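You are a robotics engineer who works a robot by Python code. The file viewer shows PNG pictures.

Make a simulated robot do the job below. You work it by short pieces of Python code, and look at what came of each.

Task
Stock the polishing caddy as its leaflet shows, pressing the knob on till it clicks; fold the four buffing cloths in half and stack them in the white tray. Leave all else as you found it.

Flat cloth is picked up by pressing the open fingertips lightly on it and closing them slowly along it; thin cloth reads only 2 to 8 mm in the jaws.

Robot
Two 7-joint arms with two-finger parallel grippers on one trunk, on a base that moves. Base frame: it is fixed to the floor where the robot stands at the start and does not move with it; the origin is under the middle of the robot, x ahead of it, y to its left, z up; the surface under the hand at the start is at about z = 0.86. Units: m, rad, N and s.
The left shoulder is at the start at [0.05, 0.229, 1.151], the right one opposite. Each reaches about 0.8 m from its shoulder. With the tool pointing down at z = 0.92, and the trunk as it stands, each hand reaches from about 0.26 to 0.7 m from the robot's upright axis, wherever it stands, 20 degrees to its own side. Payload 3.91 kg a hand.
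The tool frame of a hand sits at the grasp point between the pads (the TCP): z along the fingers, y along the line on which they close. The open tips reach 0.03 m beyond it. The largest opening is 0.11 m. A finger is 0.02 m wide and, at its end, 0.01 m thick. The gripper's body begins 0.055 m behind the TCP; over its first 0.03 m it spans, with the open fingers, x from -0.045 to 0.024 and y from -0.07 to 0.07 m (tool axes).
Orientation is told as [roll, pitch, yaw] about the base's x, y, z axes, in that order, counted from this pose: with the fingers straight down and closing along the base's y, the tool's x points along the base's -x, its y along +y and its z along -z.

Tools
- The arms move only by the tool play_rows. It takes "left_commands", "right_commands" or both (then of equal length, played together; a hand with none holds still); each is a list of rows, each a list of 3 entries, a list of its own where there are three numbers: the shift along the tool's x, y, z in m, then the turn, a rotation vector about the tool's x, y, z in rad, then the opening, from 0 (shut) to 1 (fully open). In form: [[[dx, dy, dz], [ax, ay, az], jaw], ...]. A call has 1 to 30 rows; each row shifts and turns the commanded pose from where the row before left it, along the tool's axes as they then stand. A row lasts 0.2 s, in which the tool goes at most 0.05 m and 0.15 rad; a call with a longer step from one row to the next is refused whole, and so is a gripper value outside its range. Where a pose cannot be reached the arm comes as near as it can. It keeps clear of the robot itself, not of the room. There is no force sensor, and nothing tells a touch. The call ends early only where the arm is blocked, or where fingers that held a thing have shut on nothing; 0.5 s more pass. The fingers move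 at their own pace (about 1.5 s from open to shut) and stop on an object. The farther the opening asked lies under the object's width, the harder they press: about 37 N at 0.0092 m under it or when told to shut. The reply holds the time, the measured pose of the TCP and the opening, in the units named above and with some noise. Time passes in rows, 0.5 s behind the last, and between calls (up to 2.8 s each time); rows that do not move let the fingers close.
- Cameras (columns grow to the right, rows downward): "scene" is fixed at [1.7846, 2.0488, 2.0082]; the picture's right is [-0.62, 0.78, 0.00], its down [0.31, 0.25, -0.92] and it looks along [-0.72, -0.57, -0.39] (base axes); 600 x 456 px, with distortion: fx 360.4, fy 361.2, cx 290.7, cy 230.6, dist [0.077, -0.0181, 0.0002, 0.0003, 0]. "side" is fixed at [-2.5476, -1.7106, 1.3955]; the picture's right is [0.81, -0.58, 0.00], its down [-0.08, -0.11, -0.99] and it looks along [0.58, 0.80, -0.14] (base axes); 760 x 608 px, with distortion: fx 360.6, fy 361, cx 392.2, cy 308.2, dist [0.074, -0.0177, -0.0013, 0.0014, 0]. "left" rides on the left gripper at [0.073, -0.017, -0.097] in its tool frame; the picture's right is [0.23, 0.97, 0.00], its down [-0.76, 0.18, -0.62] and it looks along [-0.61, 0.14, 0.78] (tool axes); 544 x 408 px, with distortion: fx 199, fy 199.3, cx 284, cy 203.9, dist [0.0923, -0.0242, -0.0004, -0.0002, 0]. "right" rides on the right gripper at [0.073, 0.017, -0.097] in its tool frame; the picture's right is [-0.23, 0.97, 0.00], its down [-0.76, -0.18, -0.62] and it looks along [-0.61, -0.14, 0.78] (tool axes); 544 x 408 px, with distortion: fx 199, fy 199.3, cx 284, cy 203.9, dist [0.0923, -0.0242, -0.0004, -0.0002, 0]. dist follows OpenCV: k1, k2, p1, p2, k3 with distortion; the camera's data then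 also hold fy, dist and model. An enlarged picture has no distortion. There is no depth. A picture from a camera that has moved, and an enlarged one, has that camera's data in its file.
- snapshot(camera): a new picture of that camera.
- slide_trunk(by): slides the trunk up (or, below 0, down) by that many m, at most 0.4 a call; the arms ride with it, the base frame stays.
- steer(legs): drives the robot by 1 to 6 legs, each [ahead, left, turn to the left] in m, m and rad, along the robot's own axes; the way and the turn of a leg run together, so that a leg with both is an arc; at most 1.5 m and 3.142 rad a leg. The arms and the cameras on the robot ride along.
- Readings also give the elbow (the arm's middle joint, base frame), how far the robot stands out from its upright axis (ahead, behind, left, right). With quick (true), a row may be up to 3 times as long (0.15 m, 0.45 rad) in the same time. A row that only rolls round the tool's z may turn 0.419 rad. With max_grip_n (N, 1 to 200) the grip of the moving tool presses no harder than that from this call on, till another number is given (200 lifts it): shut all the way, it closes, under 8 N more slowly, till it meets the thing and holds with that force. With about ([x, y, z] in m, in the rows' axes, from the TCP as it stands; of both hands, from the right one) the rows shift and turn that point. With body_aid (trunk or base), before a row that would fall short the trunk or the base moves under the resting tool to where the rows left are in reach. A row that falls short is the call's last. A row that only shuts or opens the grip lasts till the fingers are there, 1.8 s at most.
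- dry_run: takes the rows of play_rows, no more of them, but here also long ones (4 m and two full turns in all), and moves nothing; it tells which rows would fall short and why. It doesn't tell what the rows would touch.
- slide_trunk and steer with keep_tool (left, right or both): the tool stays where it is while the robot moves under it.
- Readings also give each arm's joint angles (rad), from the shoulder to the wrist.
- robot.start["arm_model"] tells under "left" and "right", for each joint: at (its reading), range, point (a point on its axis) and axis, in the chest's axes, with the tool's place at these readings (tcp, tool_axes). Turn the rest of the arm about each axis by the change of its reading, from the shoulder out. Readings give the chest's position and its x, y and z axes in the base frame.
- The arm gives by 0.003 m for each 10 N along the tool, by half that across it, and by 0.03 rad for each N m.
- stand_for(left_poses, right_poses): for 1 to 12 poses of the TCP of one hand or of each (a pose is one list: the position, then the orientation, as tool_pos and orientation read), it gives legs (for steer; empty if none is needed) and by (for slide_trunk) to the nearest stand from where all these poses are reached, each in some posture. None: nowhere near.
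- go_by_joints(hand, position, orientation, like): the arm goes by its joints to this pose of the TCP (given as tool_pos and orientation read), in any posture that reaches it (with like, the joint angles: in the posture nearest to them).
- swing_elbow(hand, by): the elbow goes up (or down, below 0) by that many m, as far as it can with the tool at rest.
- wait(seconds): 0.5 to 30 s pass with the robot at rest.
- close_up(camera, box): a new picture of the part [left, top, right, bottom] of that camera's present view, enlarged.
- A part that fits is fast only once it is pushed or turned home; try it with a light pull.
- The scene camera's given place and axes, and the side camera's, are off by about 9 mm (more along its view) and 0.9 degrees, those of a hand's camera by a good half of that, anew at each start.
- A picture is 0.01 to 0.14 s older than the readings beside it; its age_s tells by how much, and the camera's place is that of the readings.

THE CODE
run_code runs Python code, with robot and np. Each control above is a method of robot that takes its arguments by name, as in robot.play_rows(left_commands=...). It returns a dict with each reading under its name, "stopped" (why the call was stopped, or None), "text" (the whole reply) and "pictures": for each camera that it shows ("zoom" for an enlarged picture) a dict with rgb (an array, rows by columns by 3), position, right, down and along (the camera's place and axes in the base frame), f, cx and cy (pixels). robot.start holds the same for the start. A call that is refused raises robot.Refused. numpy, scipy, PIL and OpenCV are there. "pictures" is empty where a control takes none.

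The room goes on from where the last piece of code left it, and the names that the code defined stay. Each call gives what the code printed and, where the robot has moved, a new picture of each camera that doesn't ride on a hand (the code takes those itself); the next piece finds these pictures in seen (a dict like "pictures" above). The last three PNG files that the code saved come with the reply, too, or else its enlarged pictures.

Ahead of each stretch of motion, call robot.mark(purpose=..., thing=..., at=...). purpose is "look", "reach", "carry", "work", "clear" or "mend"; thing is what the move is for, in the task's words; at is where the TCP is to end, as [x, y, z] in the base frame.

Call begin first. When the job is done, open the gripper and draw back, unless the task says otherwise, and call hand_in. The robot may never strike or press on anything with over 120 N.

Request:
begin()

```text
The code runs in /workdir/runs/start0.
time: 0.0
left_tool_pos: [0.4066, 0.0785, 1.1407]
left_orientation: [0.0, 0.009, 0.0]
left_finger_gap: 0.11
left_joint angles: [1.96, 0.482, -1.477, 1.723, -1.171, 1.782, -1.841]
left_elbow: [0.3119, 0.355, 1.2609]
right_tool_pos: [0.4003, -0.266, 1.092]
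right_orientation: [0.002, -0.002, 0.009]
right_finger_gap: 0.11
right_joint angles: [-0.415, 2.4, 0.504, 1.95, -0.88, 1.265, -2.496]
right_elbow: [0.1609, -0.431, 1.3601]
trunk travel left (down, up): [-0.371, 0.132]
robot x, y, heading: [-0.0007, 0.004, -0.0]
stands out: [0.45, 0.3, 0.41, 0.51]
chest position: [0.0001, 0.0002, 1.1516]
chest axes: [[1.0, 0.0, 0.0], [0.0, 1.0, 0.0], [0.0, 0.0, 1.0]]
at 0 s; pictures: scene, side
```

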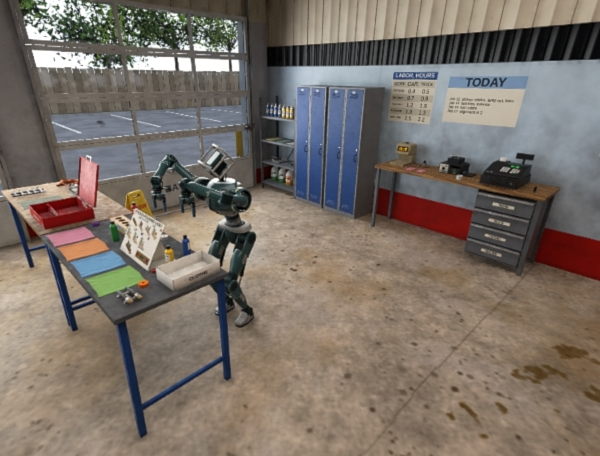

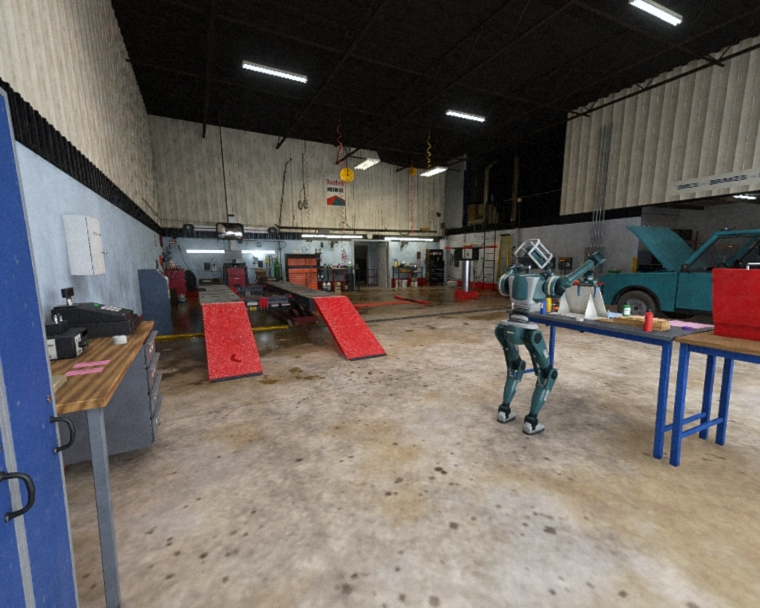

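```python
from PIL import Image
import cv2
def save(p,name,scale=1):
    im=Image.fromarray(np.asarray(p['rgb']).astype(np.uint8))
    if scale!=1: im=im.resize((int(im.width*scale),int(im.height*scale)),Image.LANCZOS)
    im.save(name)
print(robot.start.keys())
print(robot.start['arm_model'])
z=robot.close_up(camera='scene',box=[30,180,240,330]); save(z['pictures']['zoom'],'z.png')
print({k:v for k,v in z['pictures']['zoom'].items() if k!='rgb'}, z['pictures']['zoom']['rgb'].shape)
l=robot.snapshot(camera='left'); r=robot.snapshot(camera='right')
print(l['pictures'].keys())
save(l['pictures']['left'],'l.png',2); save(r['pictures']['right'],'r.png',2)
print({k:v for k,v in l['pictures']['left'].items() if k!='rgb'})
print(l['text'])
```

```text
dict_keys(['stopped', 'text', 'time', 'left_tool_pos', 'left_orientation', 'left_finger_gap', 'left_joint angles', 'left_elbow', 'right_tool_pos', 'right_orientation', 'right_finger_gap', 'right_joint angles', 'right_elbow', 'trunk travel left (down, up)', 'robot x, y, heading', 'stands out', 'chest position', 'chest axes', 'pictures', 'arm_model'])
{'left': {'at': [1.96018, 0.48084, -1.47725, 1.72194, -1.17181, 1.78146, -1.8408], 'range': [[-1.15192, 2.96706], [-0.40143, 2.56563], [-2.56563, 2.56563], [0.03491, 2.51327], [-2.86234, 2.86234], [-2.00713, 2.00713], [-3.00197, 3.00197]], 'point': [[0.05, 0.1646, 0.0], [0.05, 0.229, 0.0], [0.1263, 0.272, 0.0313], [0.3121, 0.3547, 0.1096], [0.3547, 0.2708, 0.137], [0.4083, 0.0785, 0.1793], [0.4078, 0.0785, 0.1243]], 'axis': [[0.0, -1.0, 0.0], [-0.3797, 0.0, 0.9251], [-0.8202, -0.4626, -0.3366], [0.418, -0.0828, -0.9047], [-0.2627, 0.9423, -0.2076], [0.9637, 0.2668, -0.0086], [0.0087, 0.0008, 1.0]], 'slides': [False, False, False, False, False, False, False], 'tcp': [0.4066, 0.0784, -0.0107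], 'tool_axes': [[-1.0, 0.0, 0.0087], [0.0, 1.0, -0.0008], [-0.0087, -0.0008, -1.0]]}, 'right': {'at': [-0.41469, 2.40053, 0.5051, 1.94936, -0.87895, 1.26449, -2.49634], 'range': [[-1.15192, 2.96706], [-0.40143, 2.56563], [-2.56563, 2.56563], [0.03491, 2.51327], [-2.86234, 2.86234], [-2.00713, 2.00713], [-3.00197, 3.00197]], 'point': [[0.05, -0.1646, 0.0], [0.05, -0.229, 0.0], [0.0776, -0.2918, 0.0628], [0.1608, -0.4311, 0.2083], [0.2458, -0.3852, 0.1917], [0.4002, -0.2667, 0.1306], [0.4003, -0.2665, 0.0756]], 'axis': [[0.0, -1.0, 0.0], [-0.9153, 0.0, 0.4028], [0.2972, -0.675, 0.6753], [-0.2049, 0.6457, 0.7356], [0.7567, 0.5812, -0.2994], [-0.6088, 0.7933, 0.0013], [0.001, 0.0024, -1.0]], 'slides': [False, False, False, False, False, False, False], 'tcp': [0.4004, -0.2662, -0.0594], 'tool_axes': [[-1.0, -0.0092, -0.001], [-0.0092, 1.0, 0.0024], [0.001, 0.0024, -1.0]]}}
{'position': array([1.7846, 2.0488, 2.0082]), 'right': array([-0.6235,  0.7818,  0.    ]), 'down': array([ 0.3076,  0.2453, -0.9194]), 'along': array([-0.7188, -0.5732, -0.3934]), 'f': 1070.0, 'cx': 749.3, 'cy': 154.9, 'age_s': 0.088} (453, 600, 3)
dict_keys(['left'])
{'position': array([0.334 , 0.0616, 1.2386]), 'right': array([-2.281e-01,  9.737e-01,  8.000e-04]), 'down': array([0.7657, 0.1789, 0.6178]), 'along': array([ 0.6014,  0.1416, -0.7863]), 'f': 199.0, 'cx': 284.0, 'cy': 203.9, 'fy': 199.3, 'dist': array([ 0.0923, -0.0242, -0.0004, -0.0002,  0.    ]), 'model': 'radial', 'age_s': 0.043}
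taken
at 0 s; pictures: z.png, l.png, r.png
```

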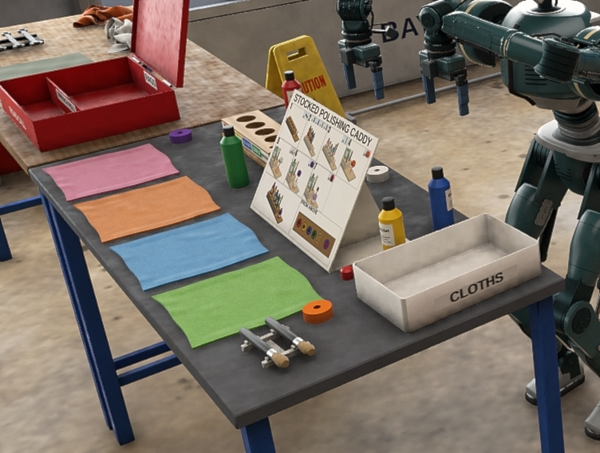

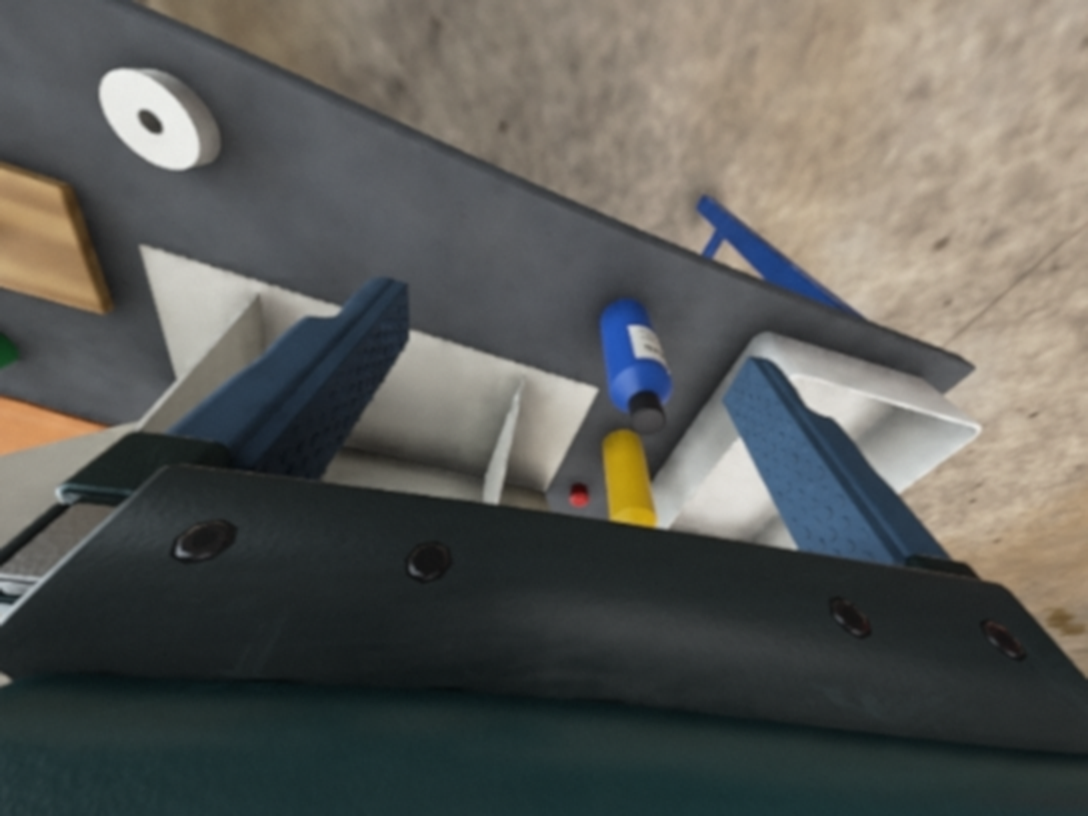

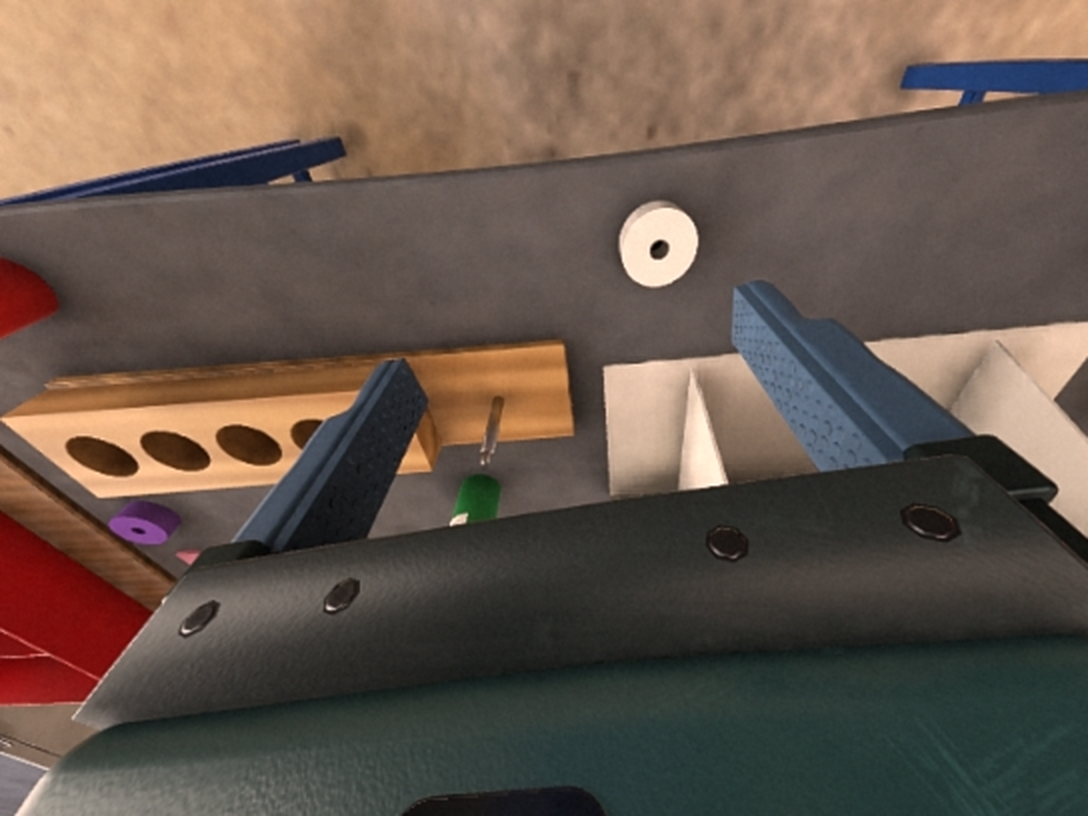

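```python
z=robot.close_up(camera='scene',box=[110,203,175,275]); save(z['pictures']['zoom'],'z1.png',2); print(z['pictures']['zoom']['rgb'].shape, z['pictures']['zoom']['f'])
z=robot.close_up(camera='scene',box=[120,205,170,243]); save(z['pictures']['zoom'],'z2.png',2); print(z['pictures']['zoom']['rgb'].shape, z['pictures']['zoom']['f'])
z=robot.close_up(camera='scene',box=[115,232,165,270]); save(z['pictures']['zoom'],'z3.png',2)
```

```text
(453, 600, 3) 2293.6
(453, 600, 3) 4345.8
at 0 s; pictures: z1.png, z2.png, z3.png
```

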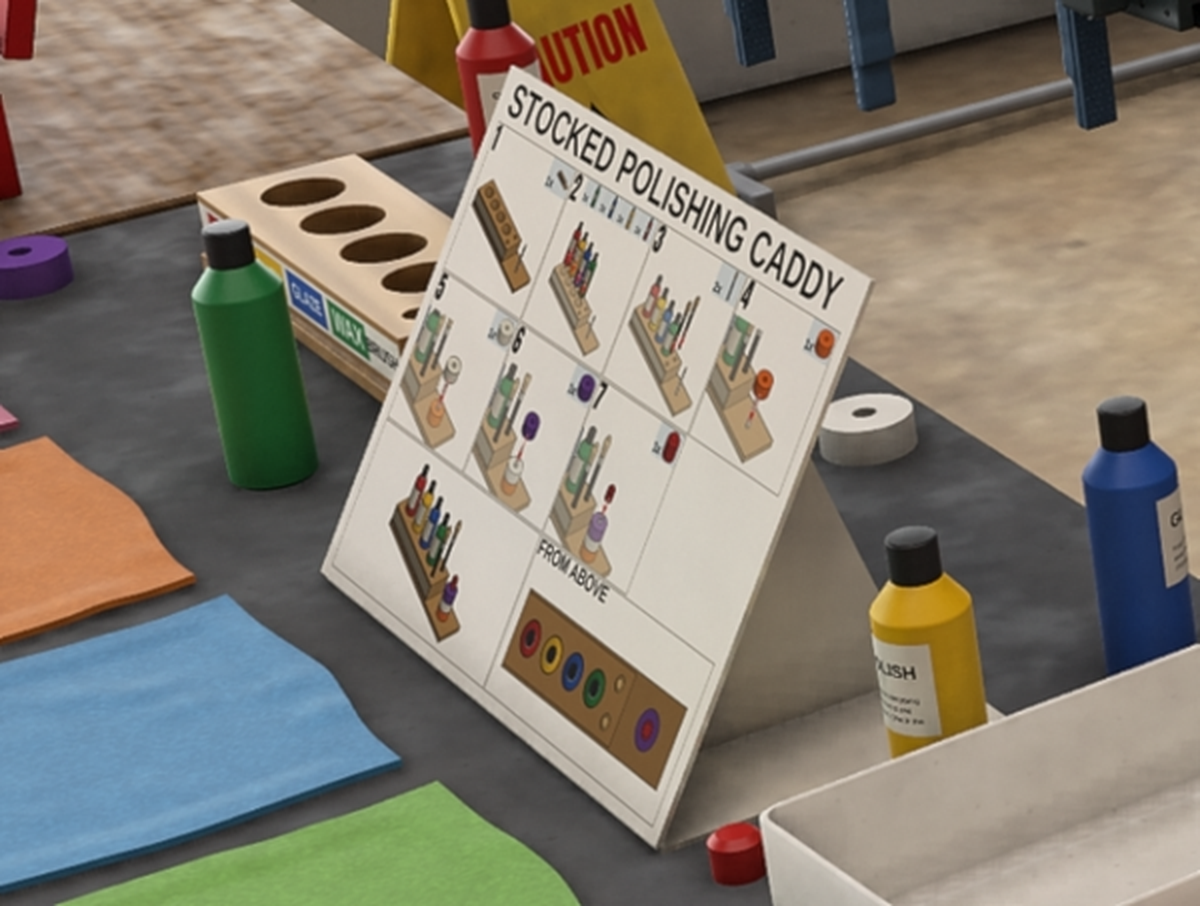

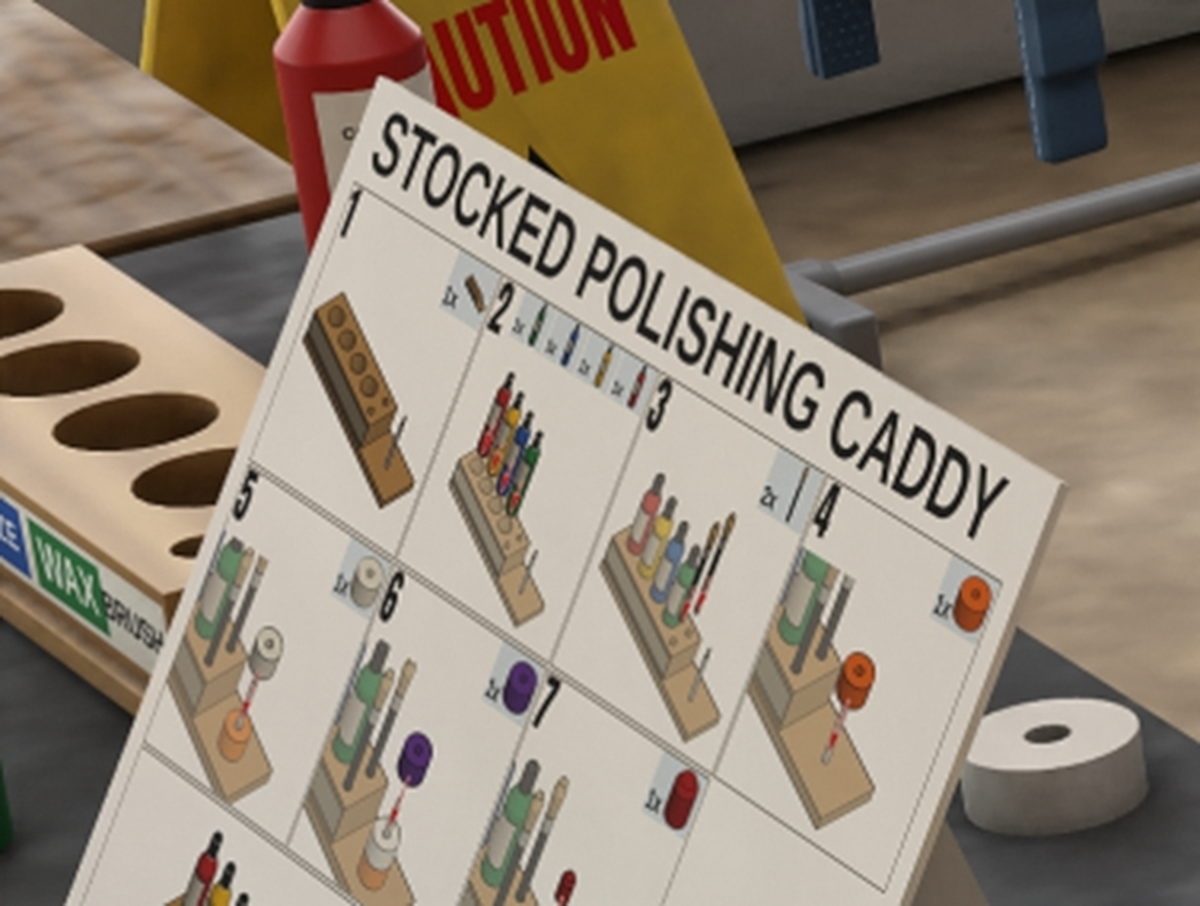

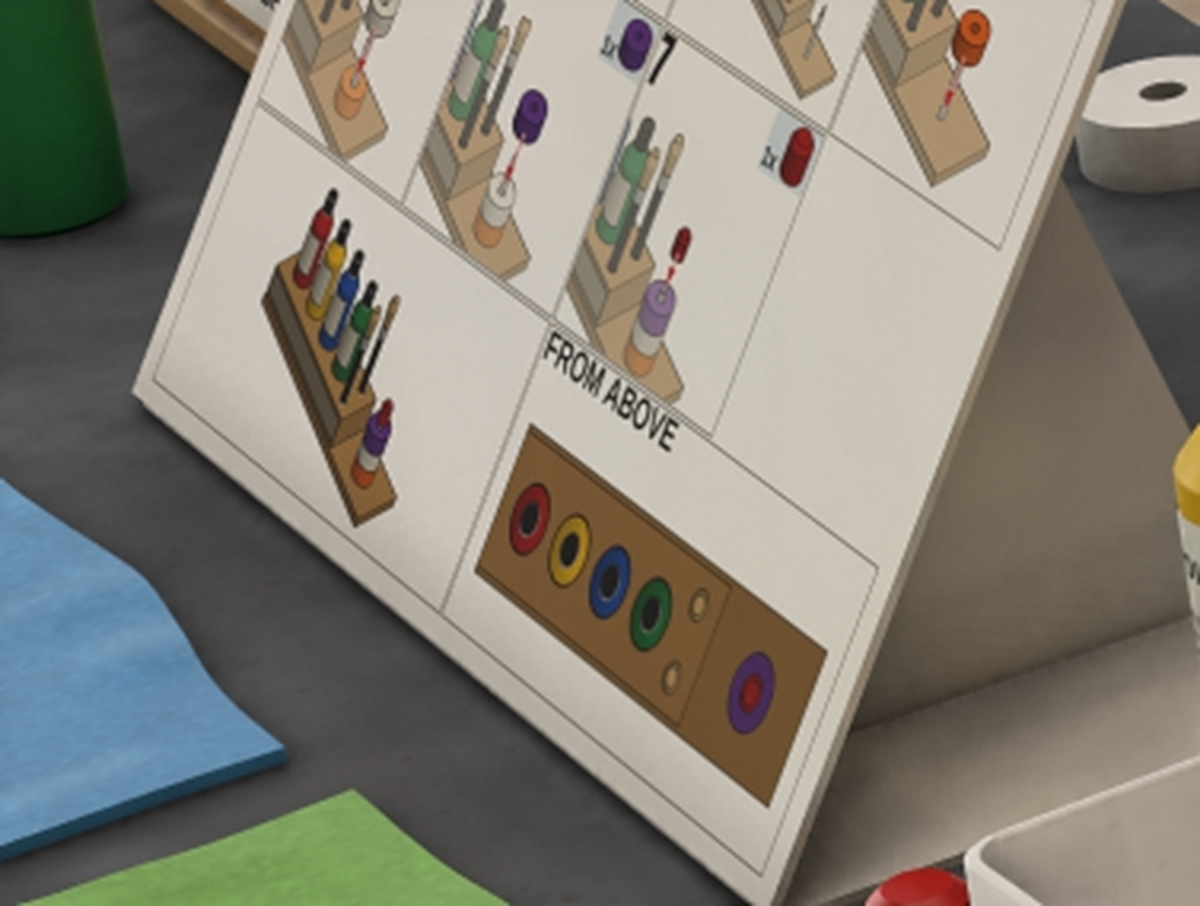

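```python
z=robot.close_up(camera='scene',box=[105,268,165,313]); save(z['pictures']['zoom'],'z1.png',2); ZA=z['pictures']['zoom']
z=robot.close_up(camera='scene',box=[35,205,145,290]); save(z['pictures']['zoom'],'z2.png',2); ZB=z['pictures']['zoom']
z=robot.close_up(camera='side',box=[540,265,730,365]); save(z['pictures']['zoom'],'z3.png',2); ZC=z['pictures']['zoom']
for q in (ZA,ZB,ZC): print({k:v for k,v in q.items() if k!='rgb'})
```

```text
{'position': array([1.7846, 2.0488, 2.0082]), 'right': array([-0.6235,  0.7818,  0.    ]), 'down': array([ 0.3076,  0.2453, -0.9194]), 'along': array([-0.7188, -0.5732, -0.3934]), 'f': 3666.5, 'cx': 1858.7, 'cy': -372.8, 'age_s': 0.088}
{'position': array([1.7846, 2.0488, 2.0082]), 'right': array([-0.6235,  0.7818,  0.    ]), 'down': array([ 0.3076,  0.2453, -0.9194]), 'along': array([-0.7188, -0.5732, -0.3934]), 'f': 1951.0, 'cx': 1359.9, 'cy': 136.6, 'age_s': 0.088}
{'position': array([-2.5476, -1.7106,  1.3955]), 'right': array([ 0.8123, -0.5832,  0.    ]), 'down': array([-0.0803, -0.1118, -0.9905]), 'along': array([ 0.5776,  0.8046, -0.1377]), 'f': 1560.4, 'cx': -630.5, 'cy': 274.0, 'age_s': 0.103}
at 0 s; pictures: z1.png, z2.png, z3.png
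```

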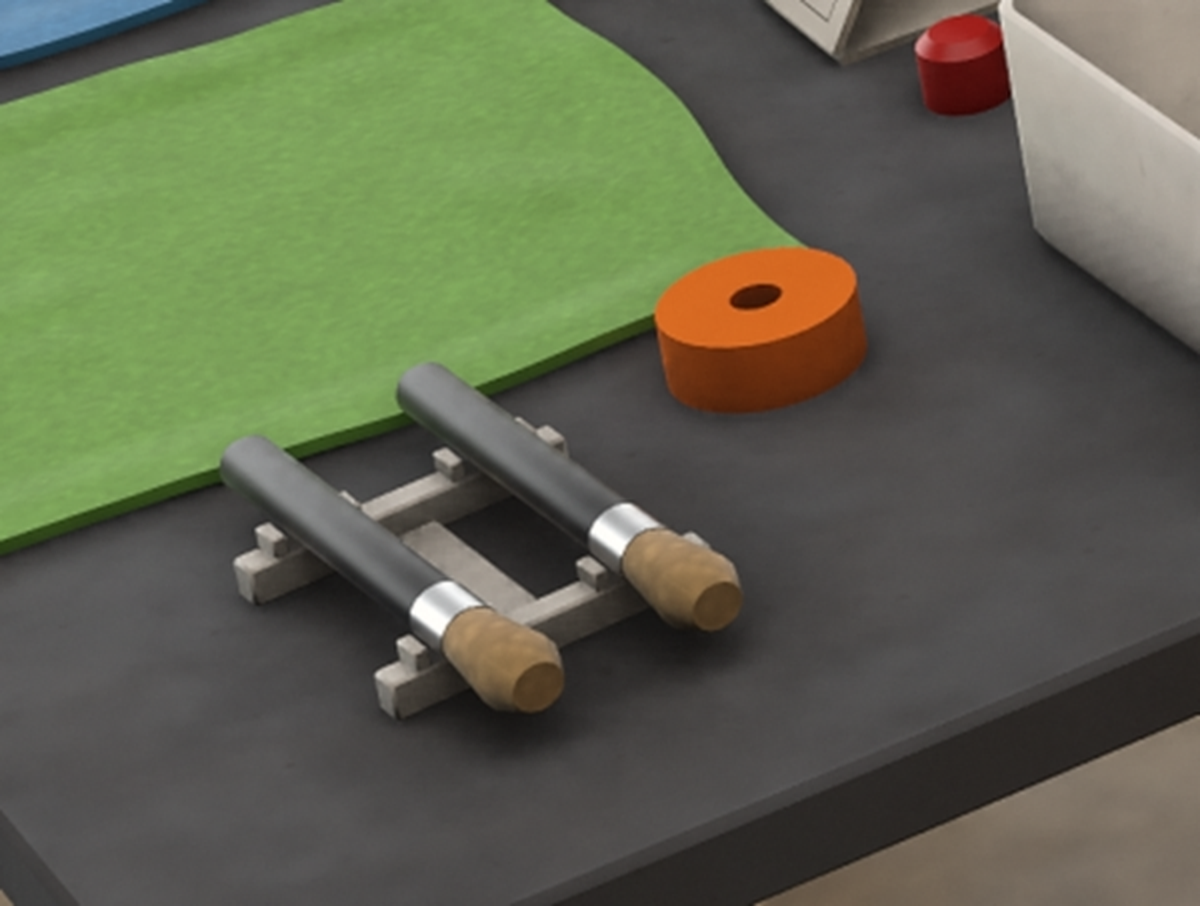

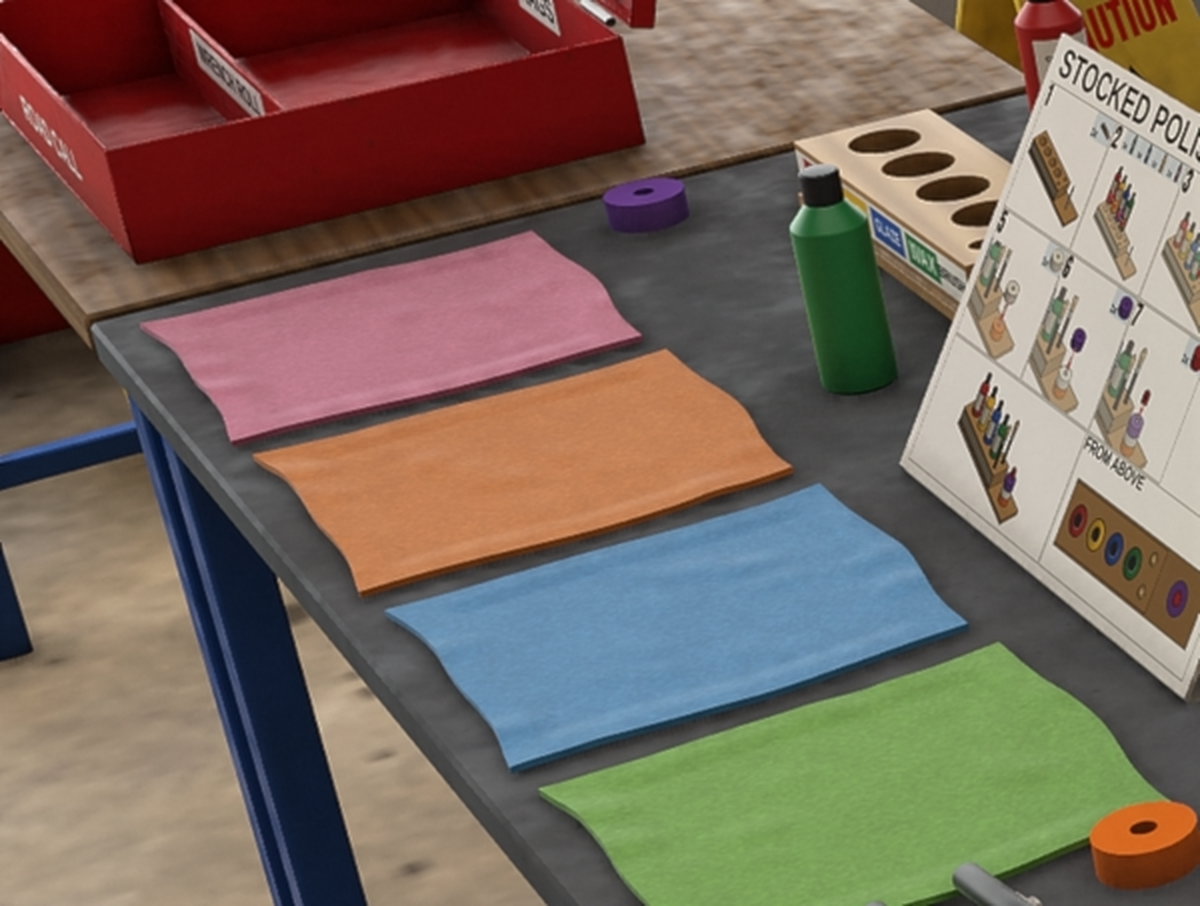

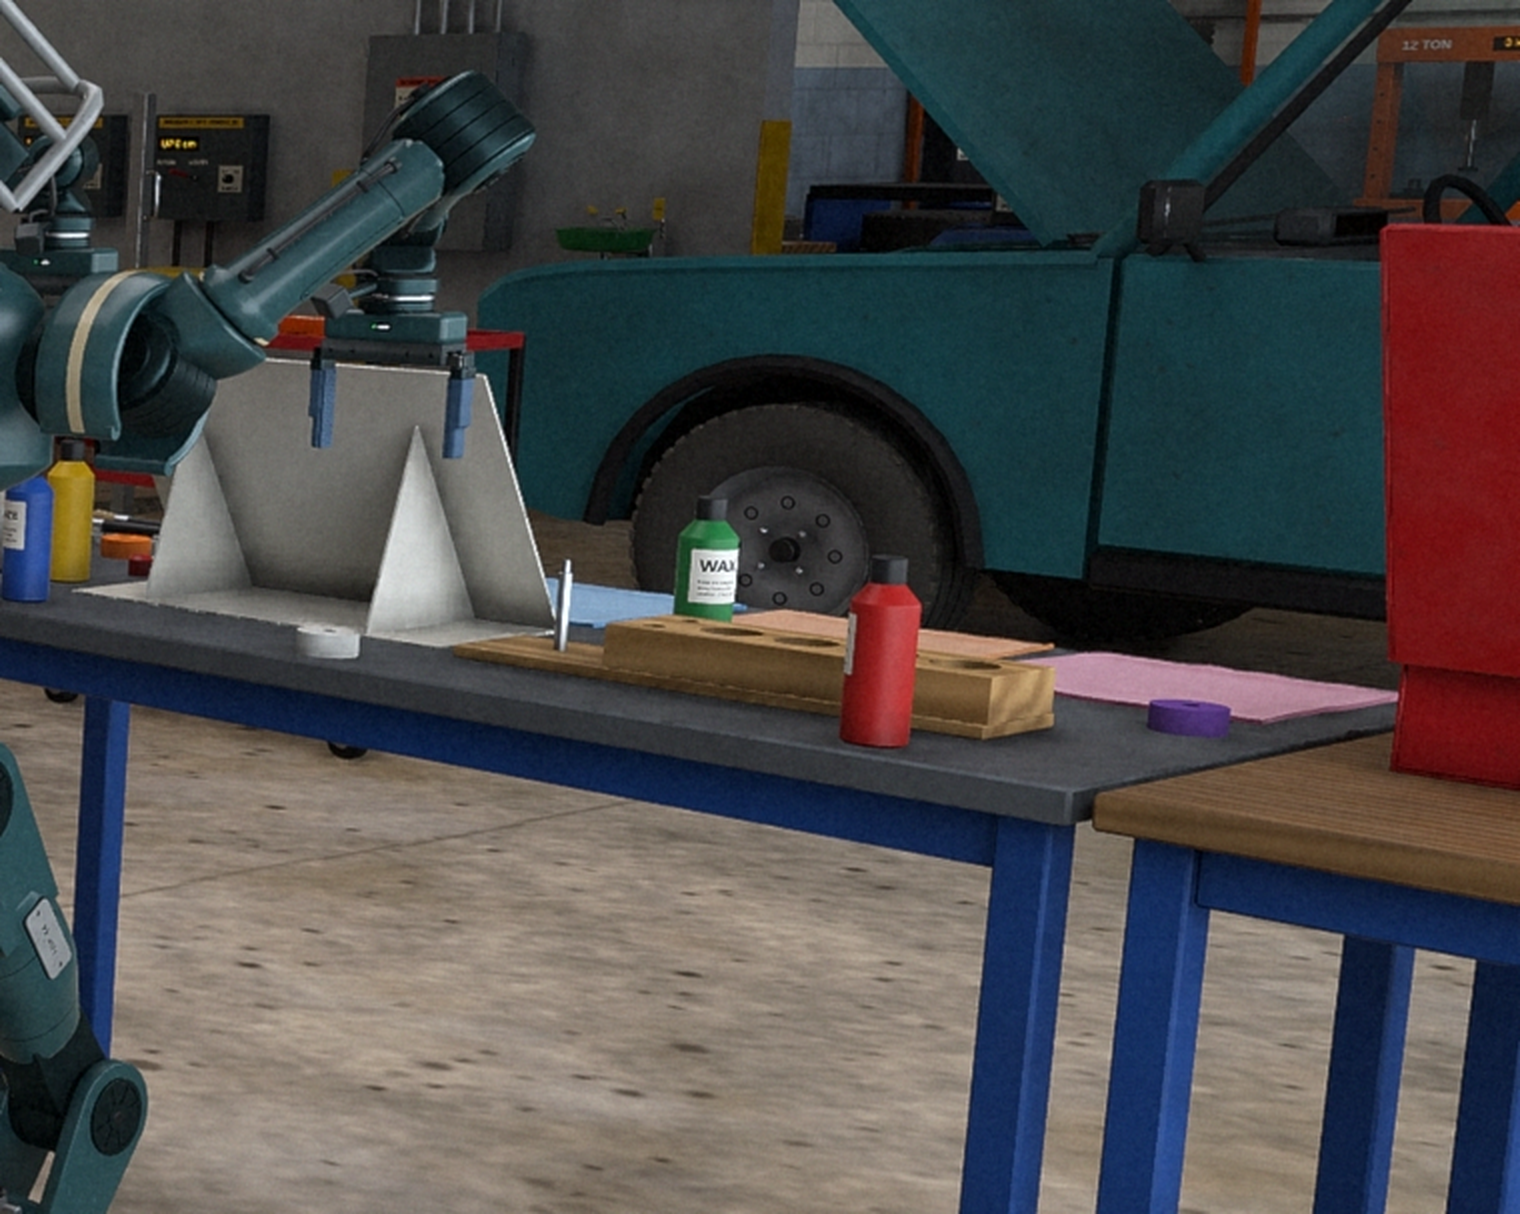

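```python
from scipy.spatial.transform import Rotation as Rot
from scipy.optimize import least_squares
def camR(p):
    R=np.array([p['right'],p['down'],p['along']],float).T
    u,s,vt=np.linalg.svd(R); return u@vt
def KD(p):
    K=np.array([[p['f'],0,p['cx']],[0,p.get('fy',p['f']),p['cy']],[0,0,1.]]); D=np.array(p.get('dist',np.zeros(5)),float)
    return K,D
def ray(p,uv):
    K,D=KD(p)
    n=cv2.undistortPointsIter(np.array([[uv]],float),K,D,None,None,(3,100,1e-9))[0,0]
    d=camR(p)@np.array([n[0],n[1],1.]); return np.array(p['position'],float),d/np.linalg.norm(d)
def onz(p,uv,z):
    o,d=ray(p,uv); return o+d*(z-o[2])/d[2]
def proj(p,X):
    X=np.atleast_2d(np.array(X,float)); K,D=KD(p)
    c=(X-np.array(p['position']))@camR(p)
    uv,_=cv2.projectPoints(c.reshape(-1,1,3),np.zeros(3),np.zeros(3),K,D)
    return uv.reshape(-1,2)
def tri(obs):
    A=np.zeros((3,3));b=np.zeros(3);rs=[]
    for p,uv in obs:
        o,d=ray(p,uv);M=np.eye(3)-np.outer(d,d);A+=M;b+=M@o;rs.append((o,M))
    X=np.linalg.solve(A,b); return X,[float(np.linalg.norm(M@(X-o))) for o,M in rs]
def ortho(p,x0,x1,y0,y1,z,res=0.001,grid=0.05):
    # top view: up = +x, left = +y
    xs=np.arange(x1,x0,-res); ys=np.arange(y1,y0,-res)
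    X,Y=np.meshgrid(xs,ys,indexing='ij')
    P=np.stack([X.ravel(),Y.ravel(),np.full(X.size,z)],1)
    c=(P-np.array(p['position']))@camR(p); K,D=KD(p)
    a=c[:,0]/c[:,2];b=c[:,1]/c[:,2];r2=a*a+b*b
    k=1+D[0]*r2+D[1]*r2*r2
    u=K[0,0]*(a*k+2*D[2]*a*b+D[3]*(r2+2*a*a))+K[0,2]; v=K[1,1]*(b*k+D[2]*(r2+2*b*b)+2*D[3]*a*b)+K[1,2]
    bad=(c[:,2]<=0)|(r2>3.2); u[bad]=-10
    im=cv2.remap(np.asarray(p['rgb']).astype(np.uint8),u.reshape(X.shape).astype(np.float32),v.reshape(X.shape).astype(np.float32),cv2.INTER_CUBIC)
    im=np.ascontiguousarray(im)
    if grid:
        ov=im.copy()
        for x in np.arange(np.ceil(x0/grid)*grid,x1,grid):
            r=int(round((x1-x)/res)); cv2.line(ov,(0,r),(im.shape[1],r),(255,255,255),1); cv2.putText(im,'%.2f'%x,(2,r-2),0,0.4,(255,255,0),1);cv2.putText(ov,'%.2f'%x,(2,r-2),0,0.4,(255,255,0),1)
        for y in np.arange(np.ceil(y0/grid)*grid,y1,grid):
            cc=int(round((y1-y)/res)); cv2.line(ov,(cc,0),(cc,im.shape[0]),(255,255,255),1); cv2.putText(im,'%.2f'%y,(cc+2,12),0,0.4,(255,255,0),1);cv2.putText(ov,'%.2f'%y,(cc+2,12),0,0.4,(255,255,0),1)
        im=cv2.addWeighted(im,0.7,ov,0.3,0)
    return im
L0=l['pictures']['left'];R0=r['pictures']['right']
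Z0=robot.close_up(camera='scene',box=[30,180,240,330])['pictures']['zoom']
Image.fromarray(ortho(Z0,0.1,1.15,-0.9,0.8,0.86,0.0012,0.1)).save('o1.png')
Image.fromarray(ortho(L0,0.1,1.15,-0.9,0.8,0.86,0.0012,0.1)).save('o2.png')
Image.fromarray(ortho(R0,0.1,1.15,-0.9,0.8,0.86,0.0012,0.1)).save('o3.png')
print(tri([(L0,(150.5/2-.25,121/2-.25)),(R0,(659/2-.25,249/2-.25))]))
print(tri([(L0,(139/2-.25,245/2-.25)),(R0,(603/2-.25,366/2-.25))]))
print(tri([(L0,(68/2-.25,182/2-.25)),(R0,(565/2-.25,341/2-.25))]))
```

```text
(array([ 0.42792294, -0.20595487,  0.89235686]), [0.0033423867886927046, 0.003342386788692756])
(array([ 0.52818137, -0.26120487,  0.87497934]), [0.0022585215791165515, 0.0022585215791167206])
(array([ 0.48904229, -0.28856325,  0.88106294]), [0.004659353592541, 0.0046593535925410585])
at 0 s; pictures: o1.png, o2.png, o3.png
```

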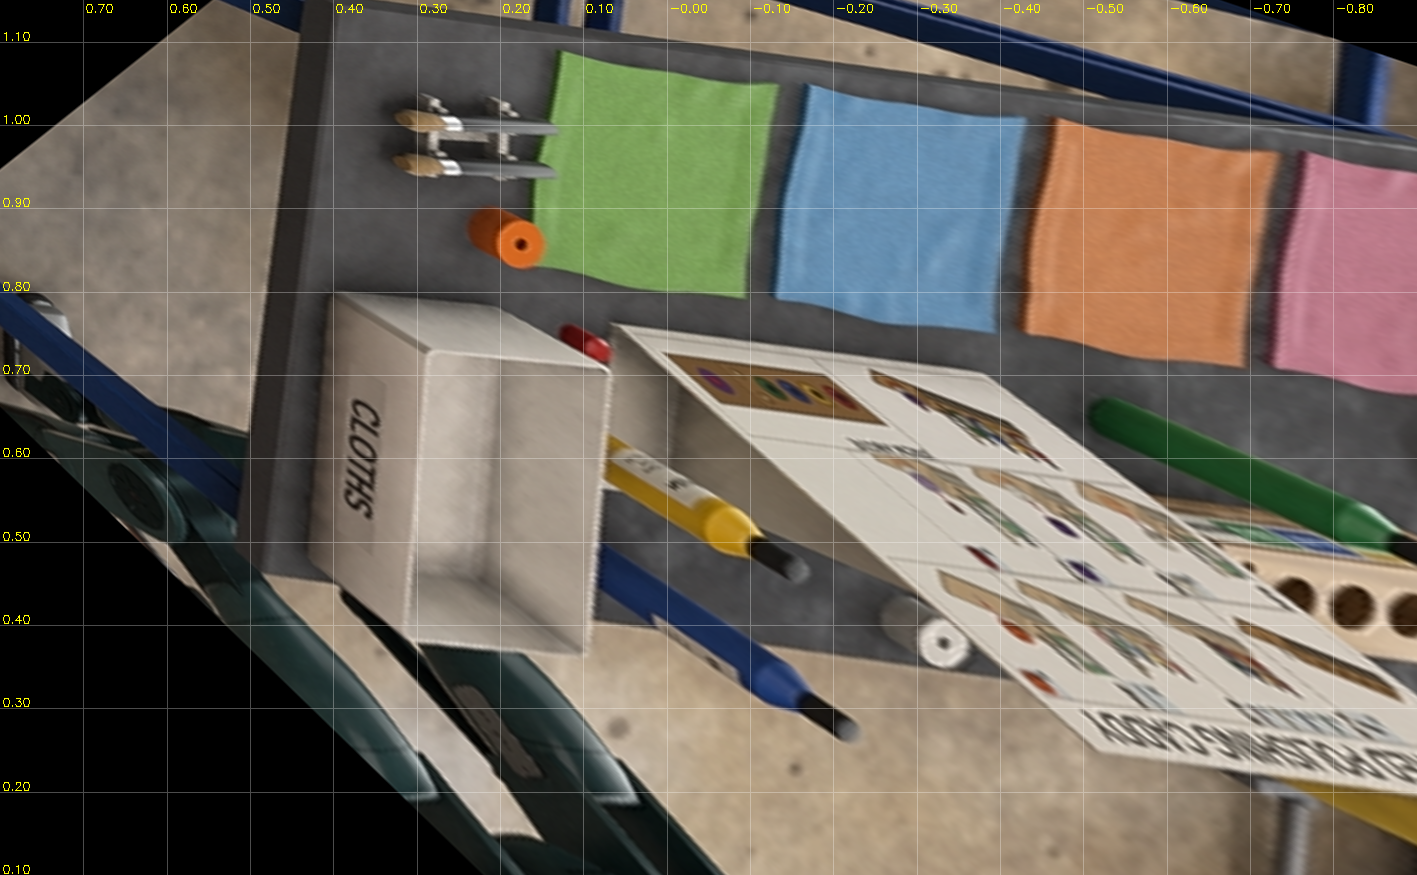

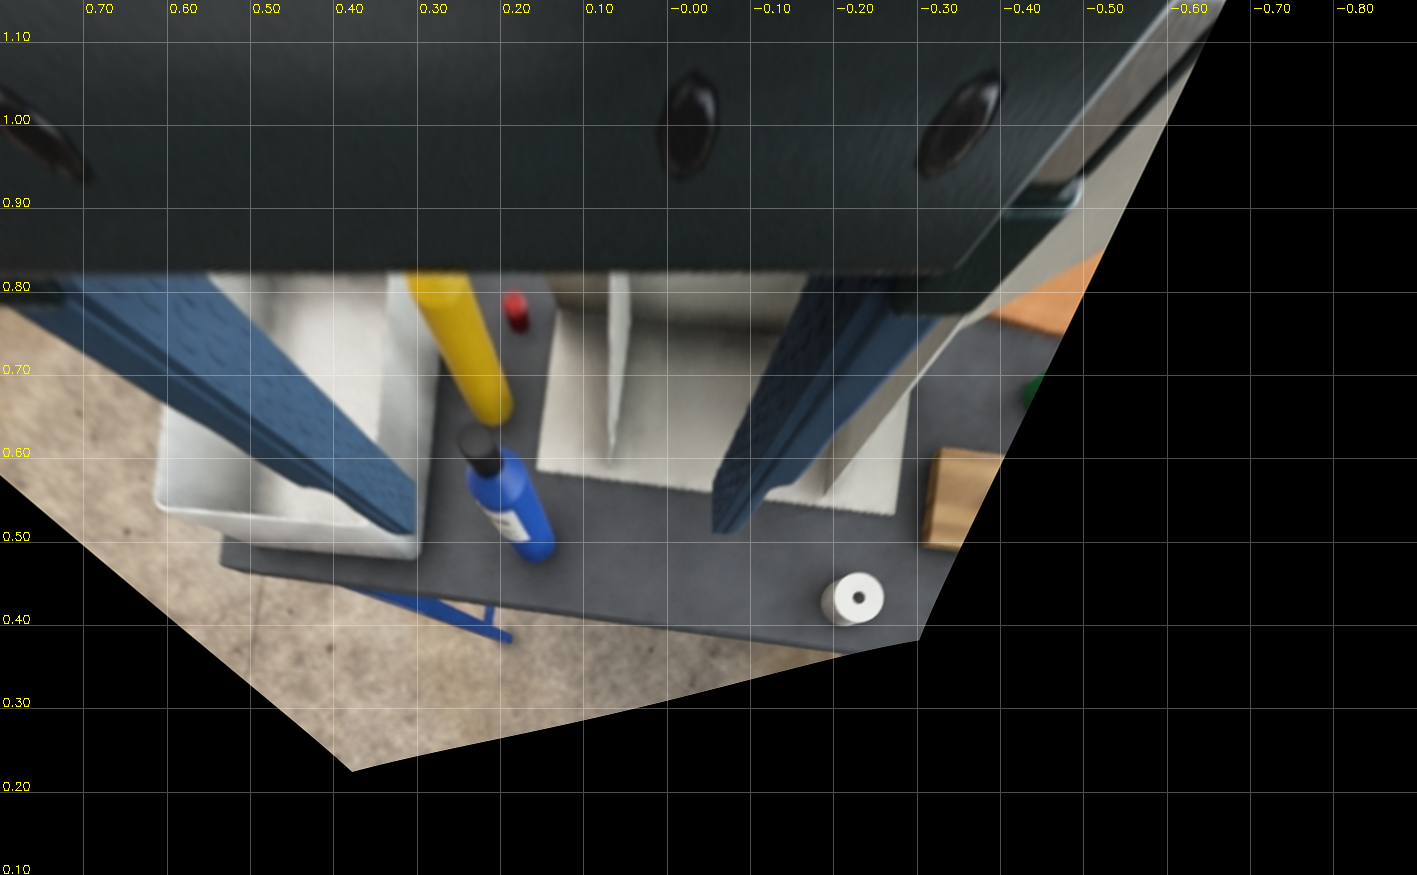

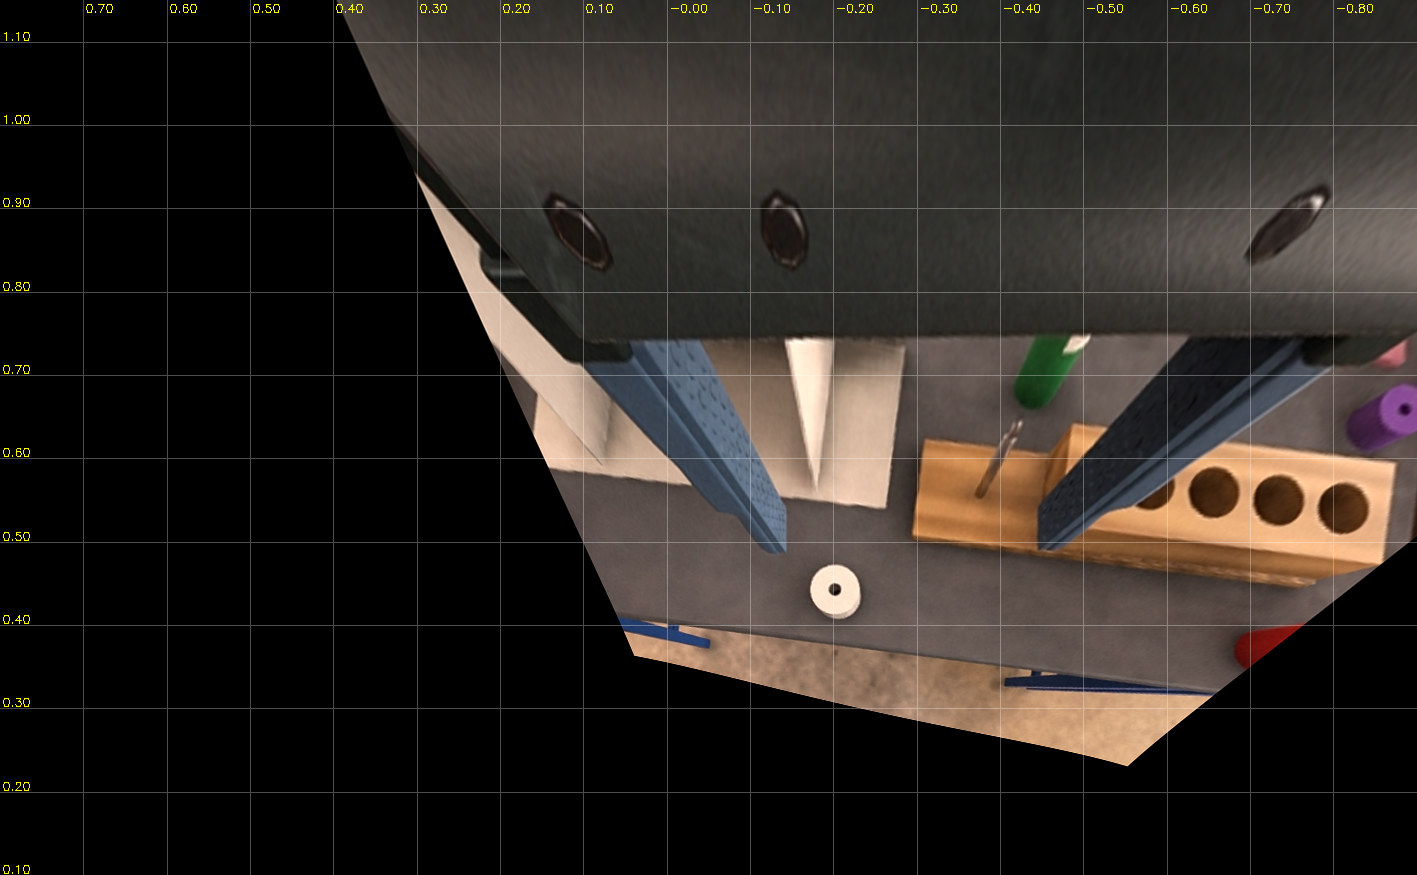

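```python
ZS1=robot.close_up(camera='side',box=[480,225,740,470])['pictures']['zoom']; save(ZS1,'z1.png',2)
ZS2=robot.close_up(camera='scene',box=[0,130,300,450])['pictures']['zoom']; save(ZS2,'z2.png',2)
ZS3=robot.close_up(camera='scene',box=[135,140,265,245])['pictures']['zoom']; save(ZS3,'z3.png',2)
```

```text
at 0 s; pictures: z1.png, z2.png, z3.png
```

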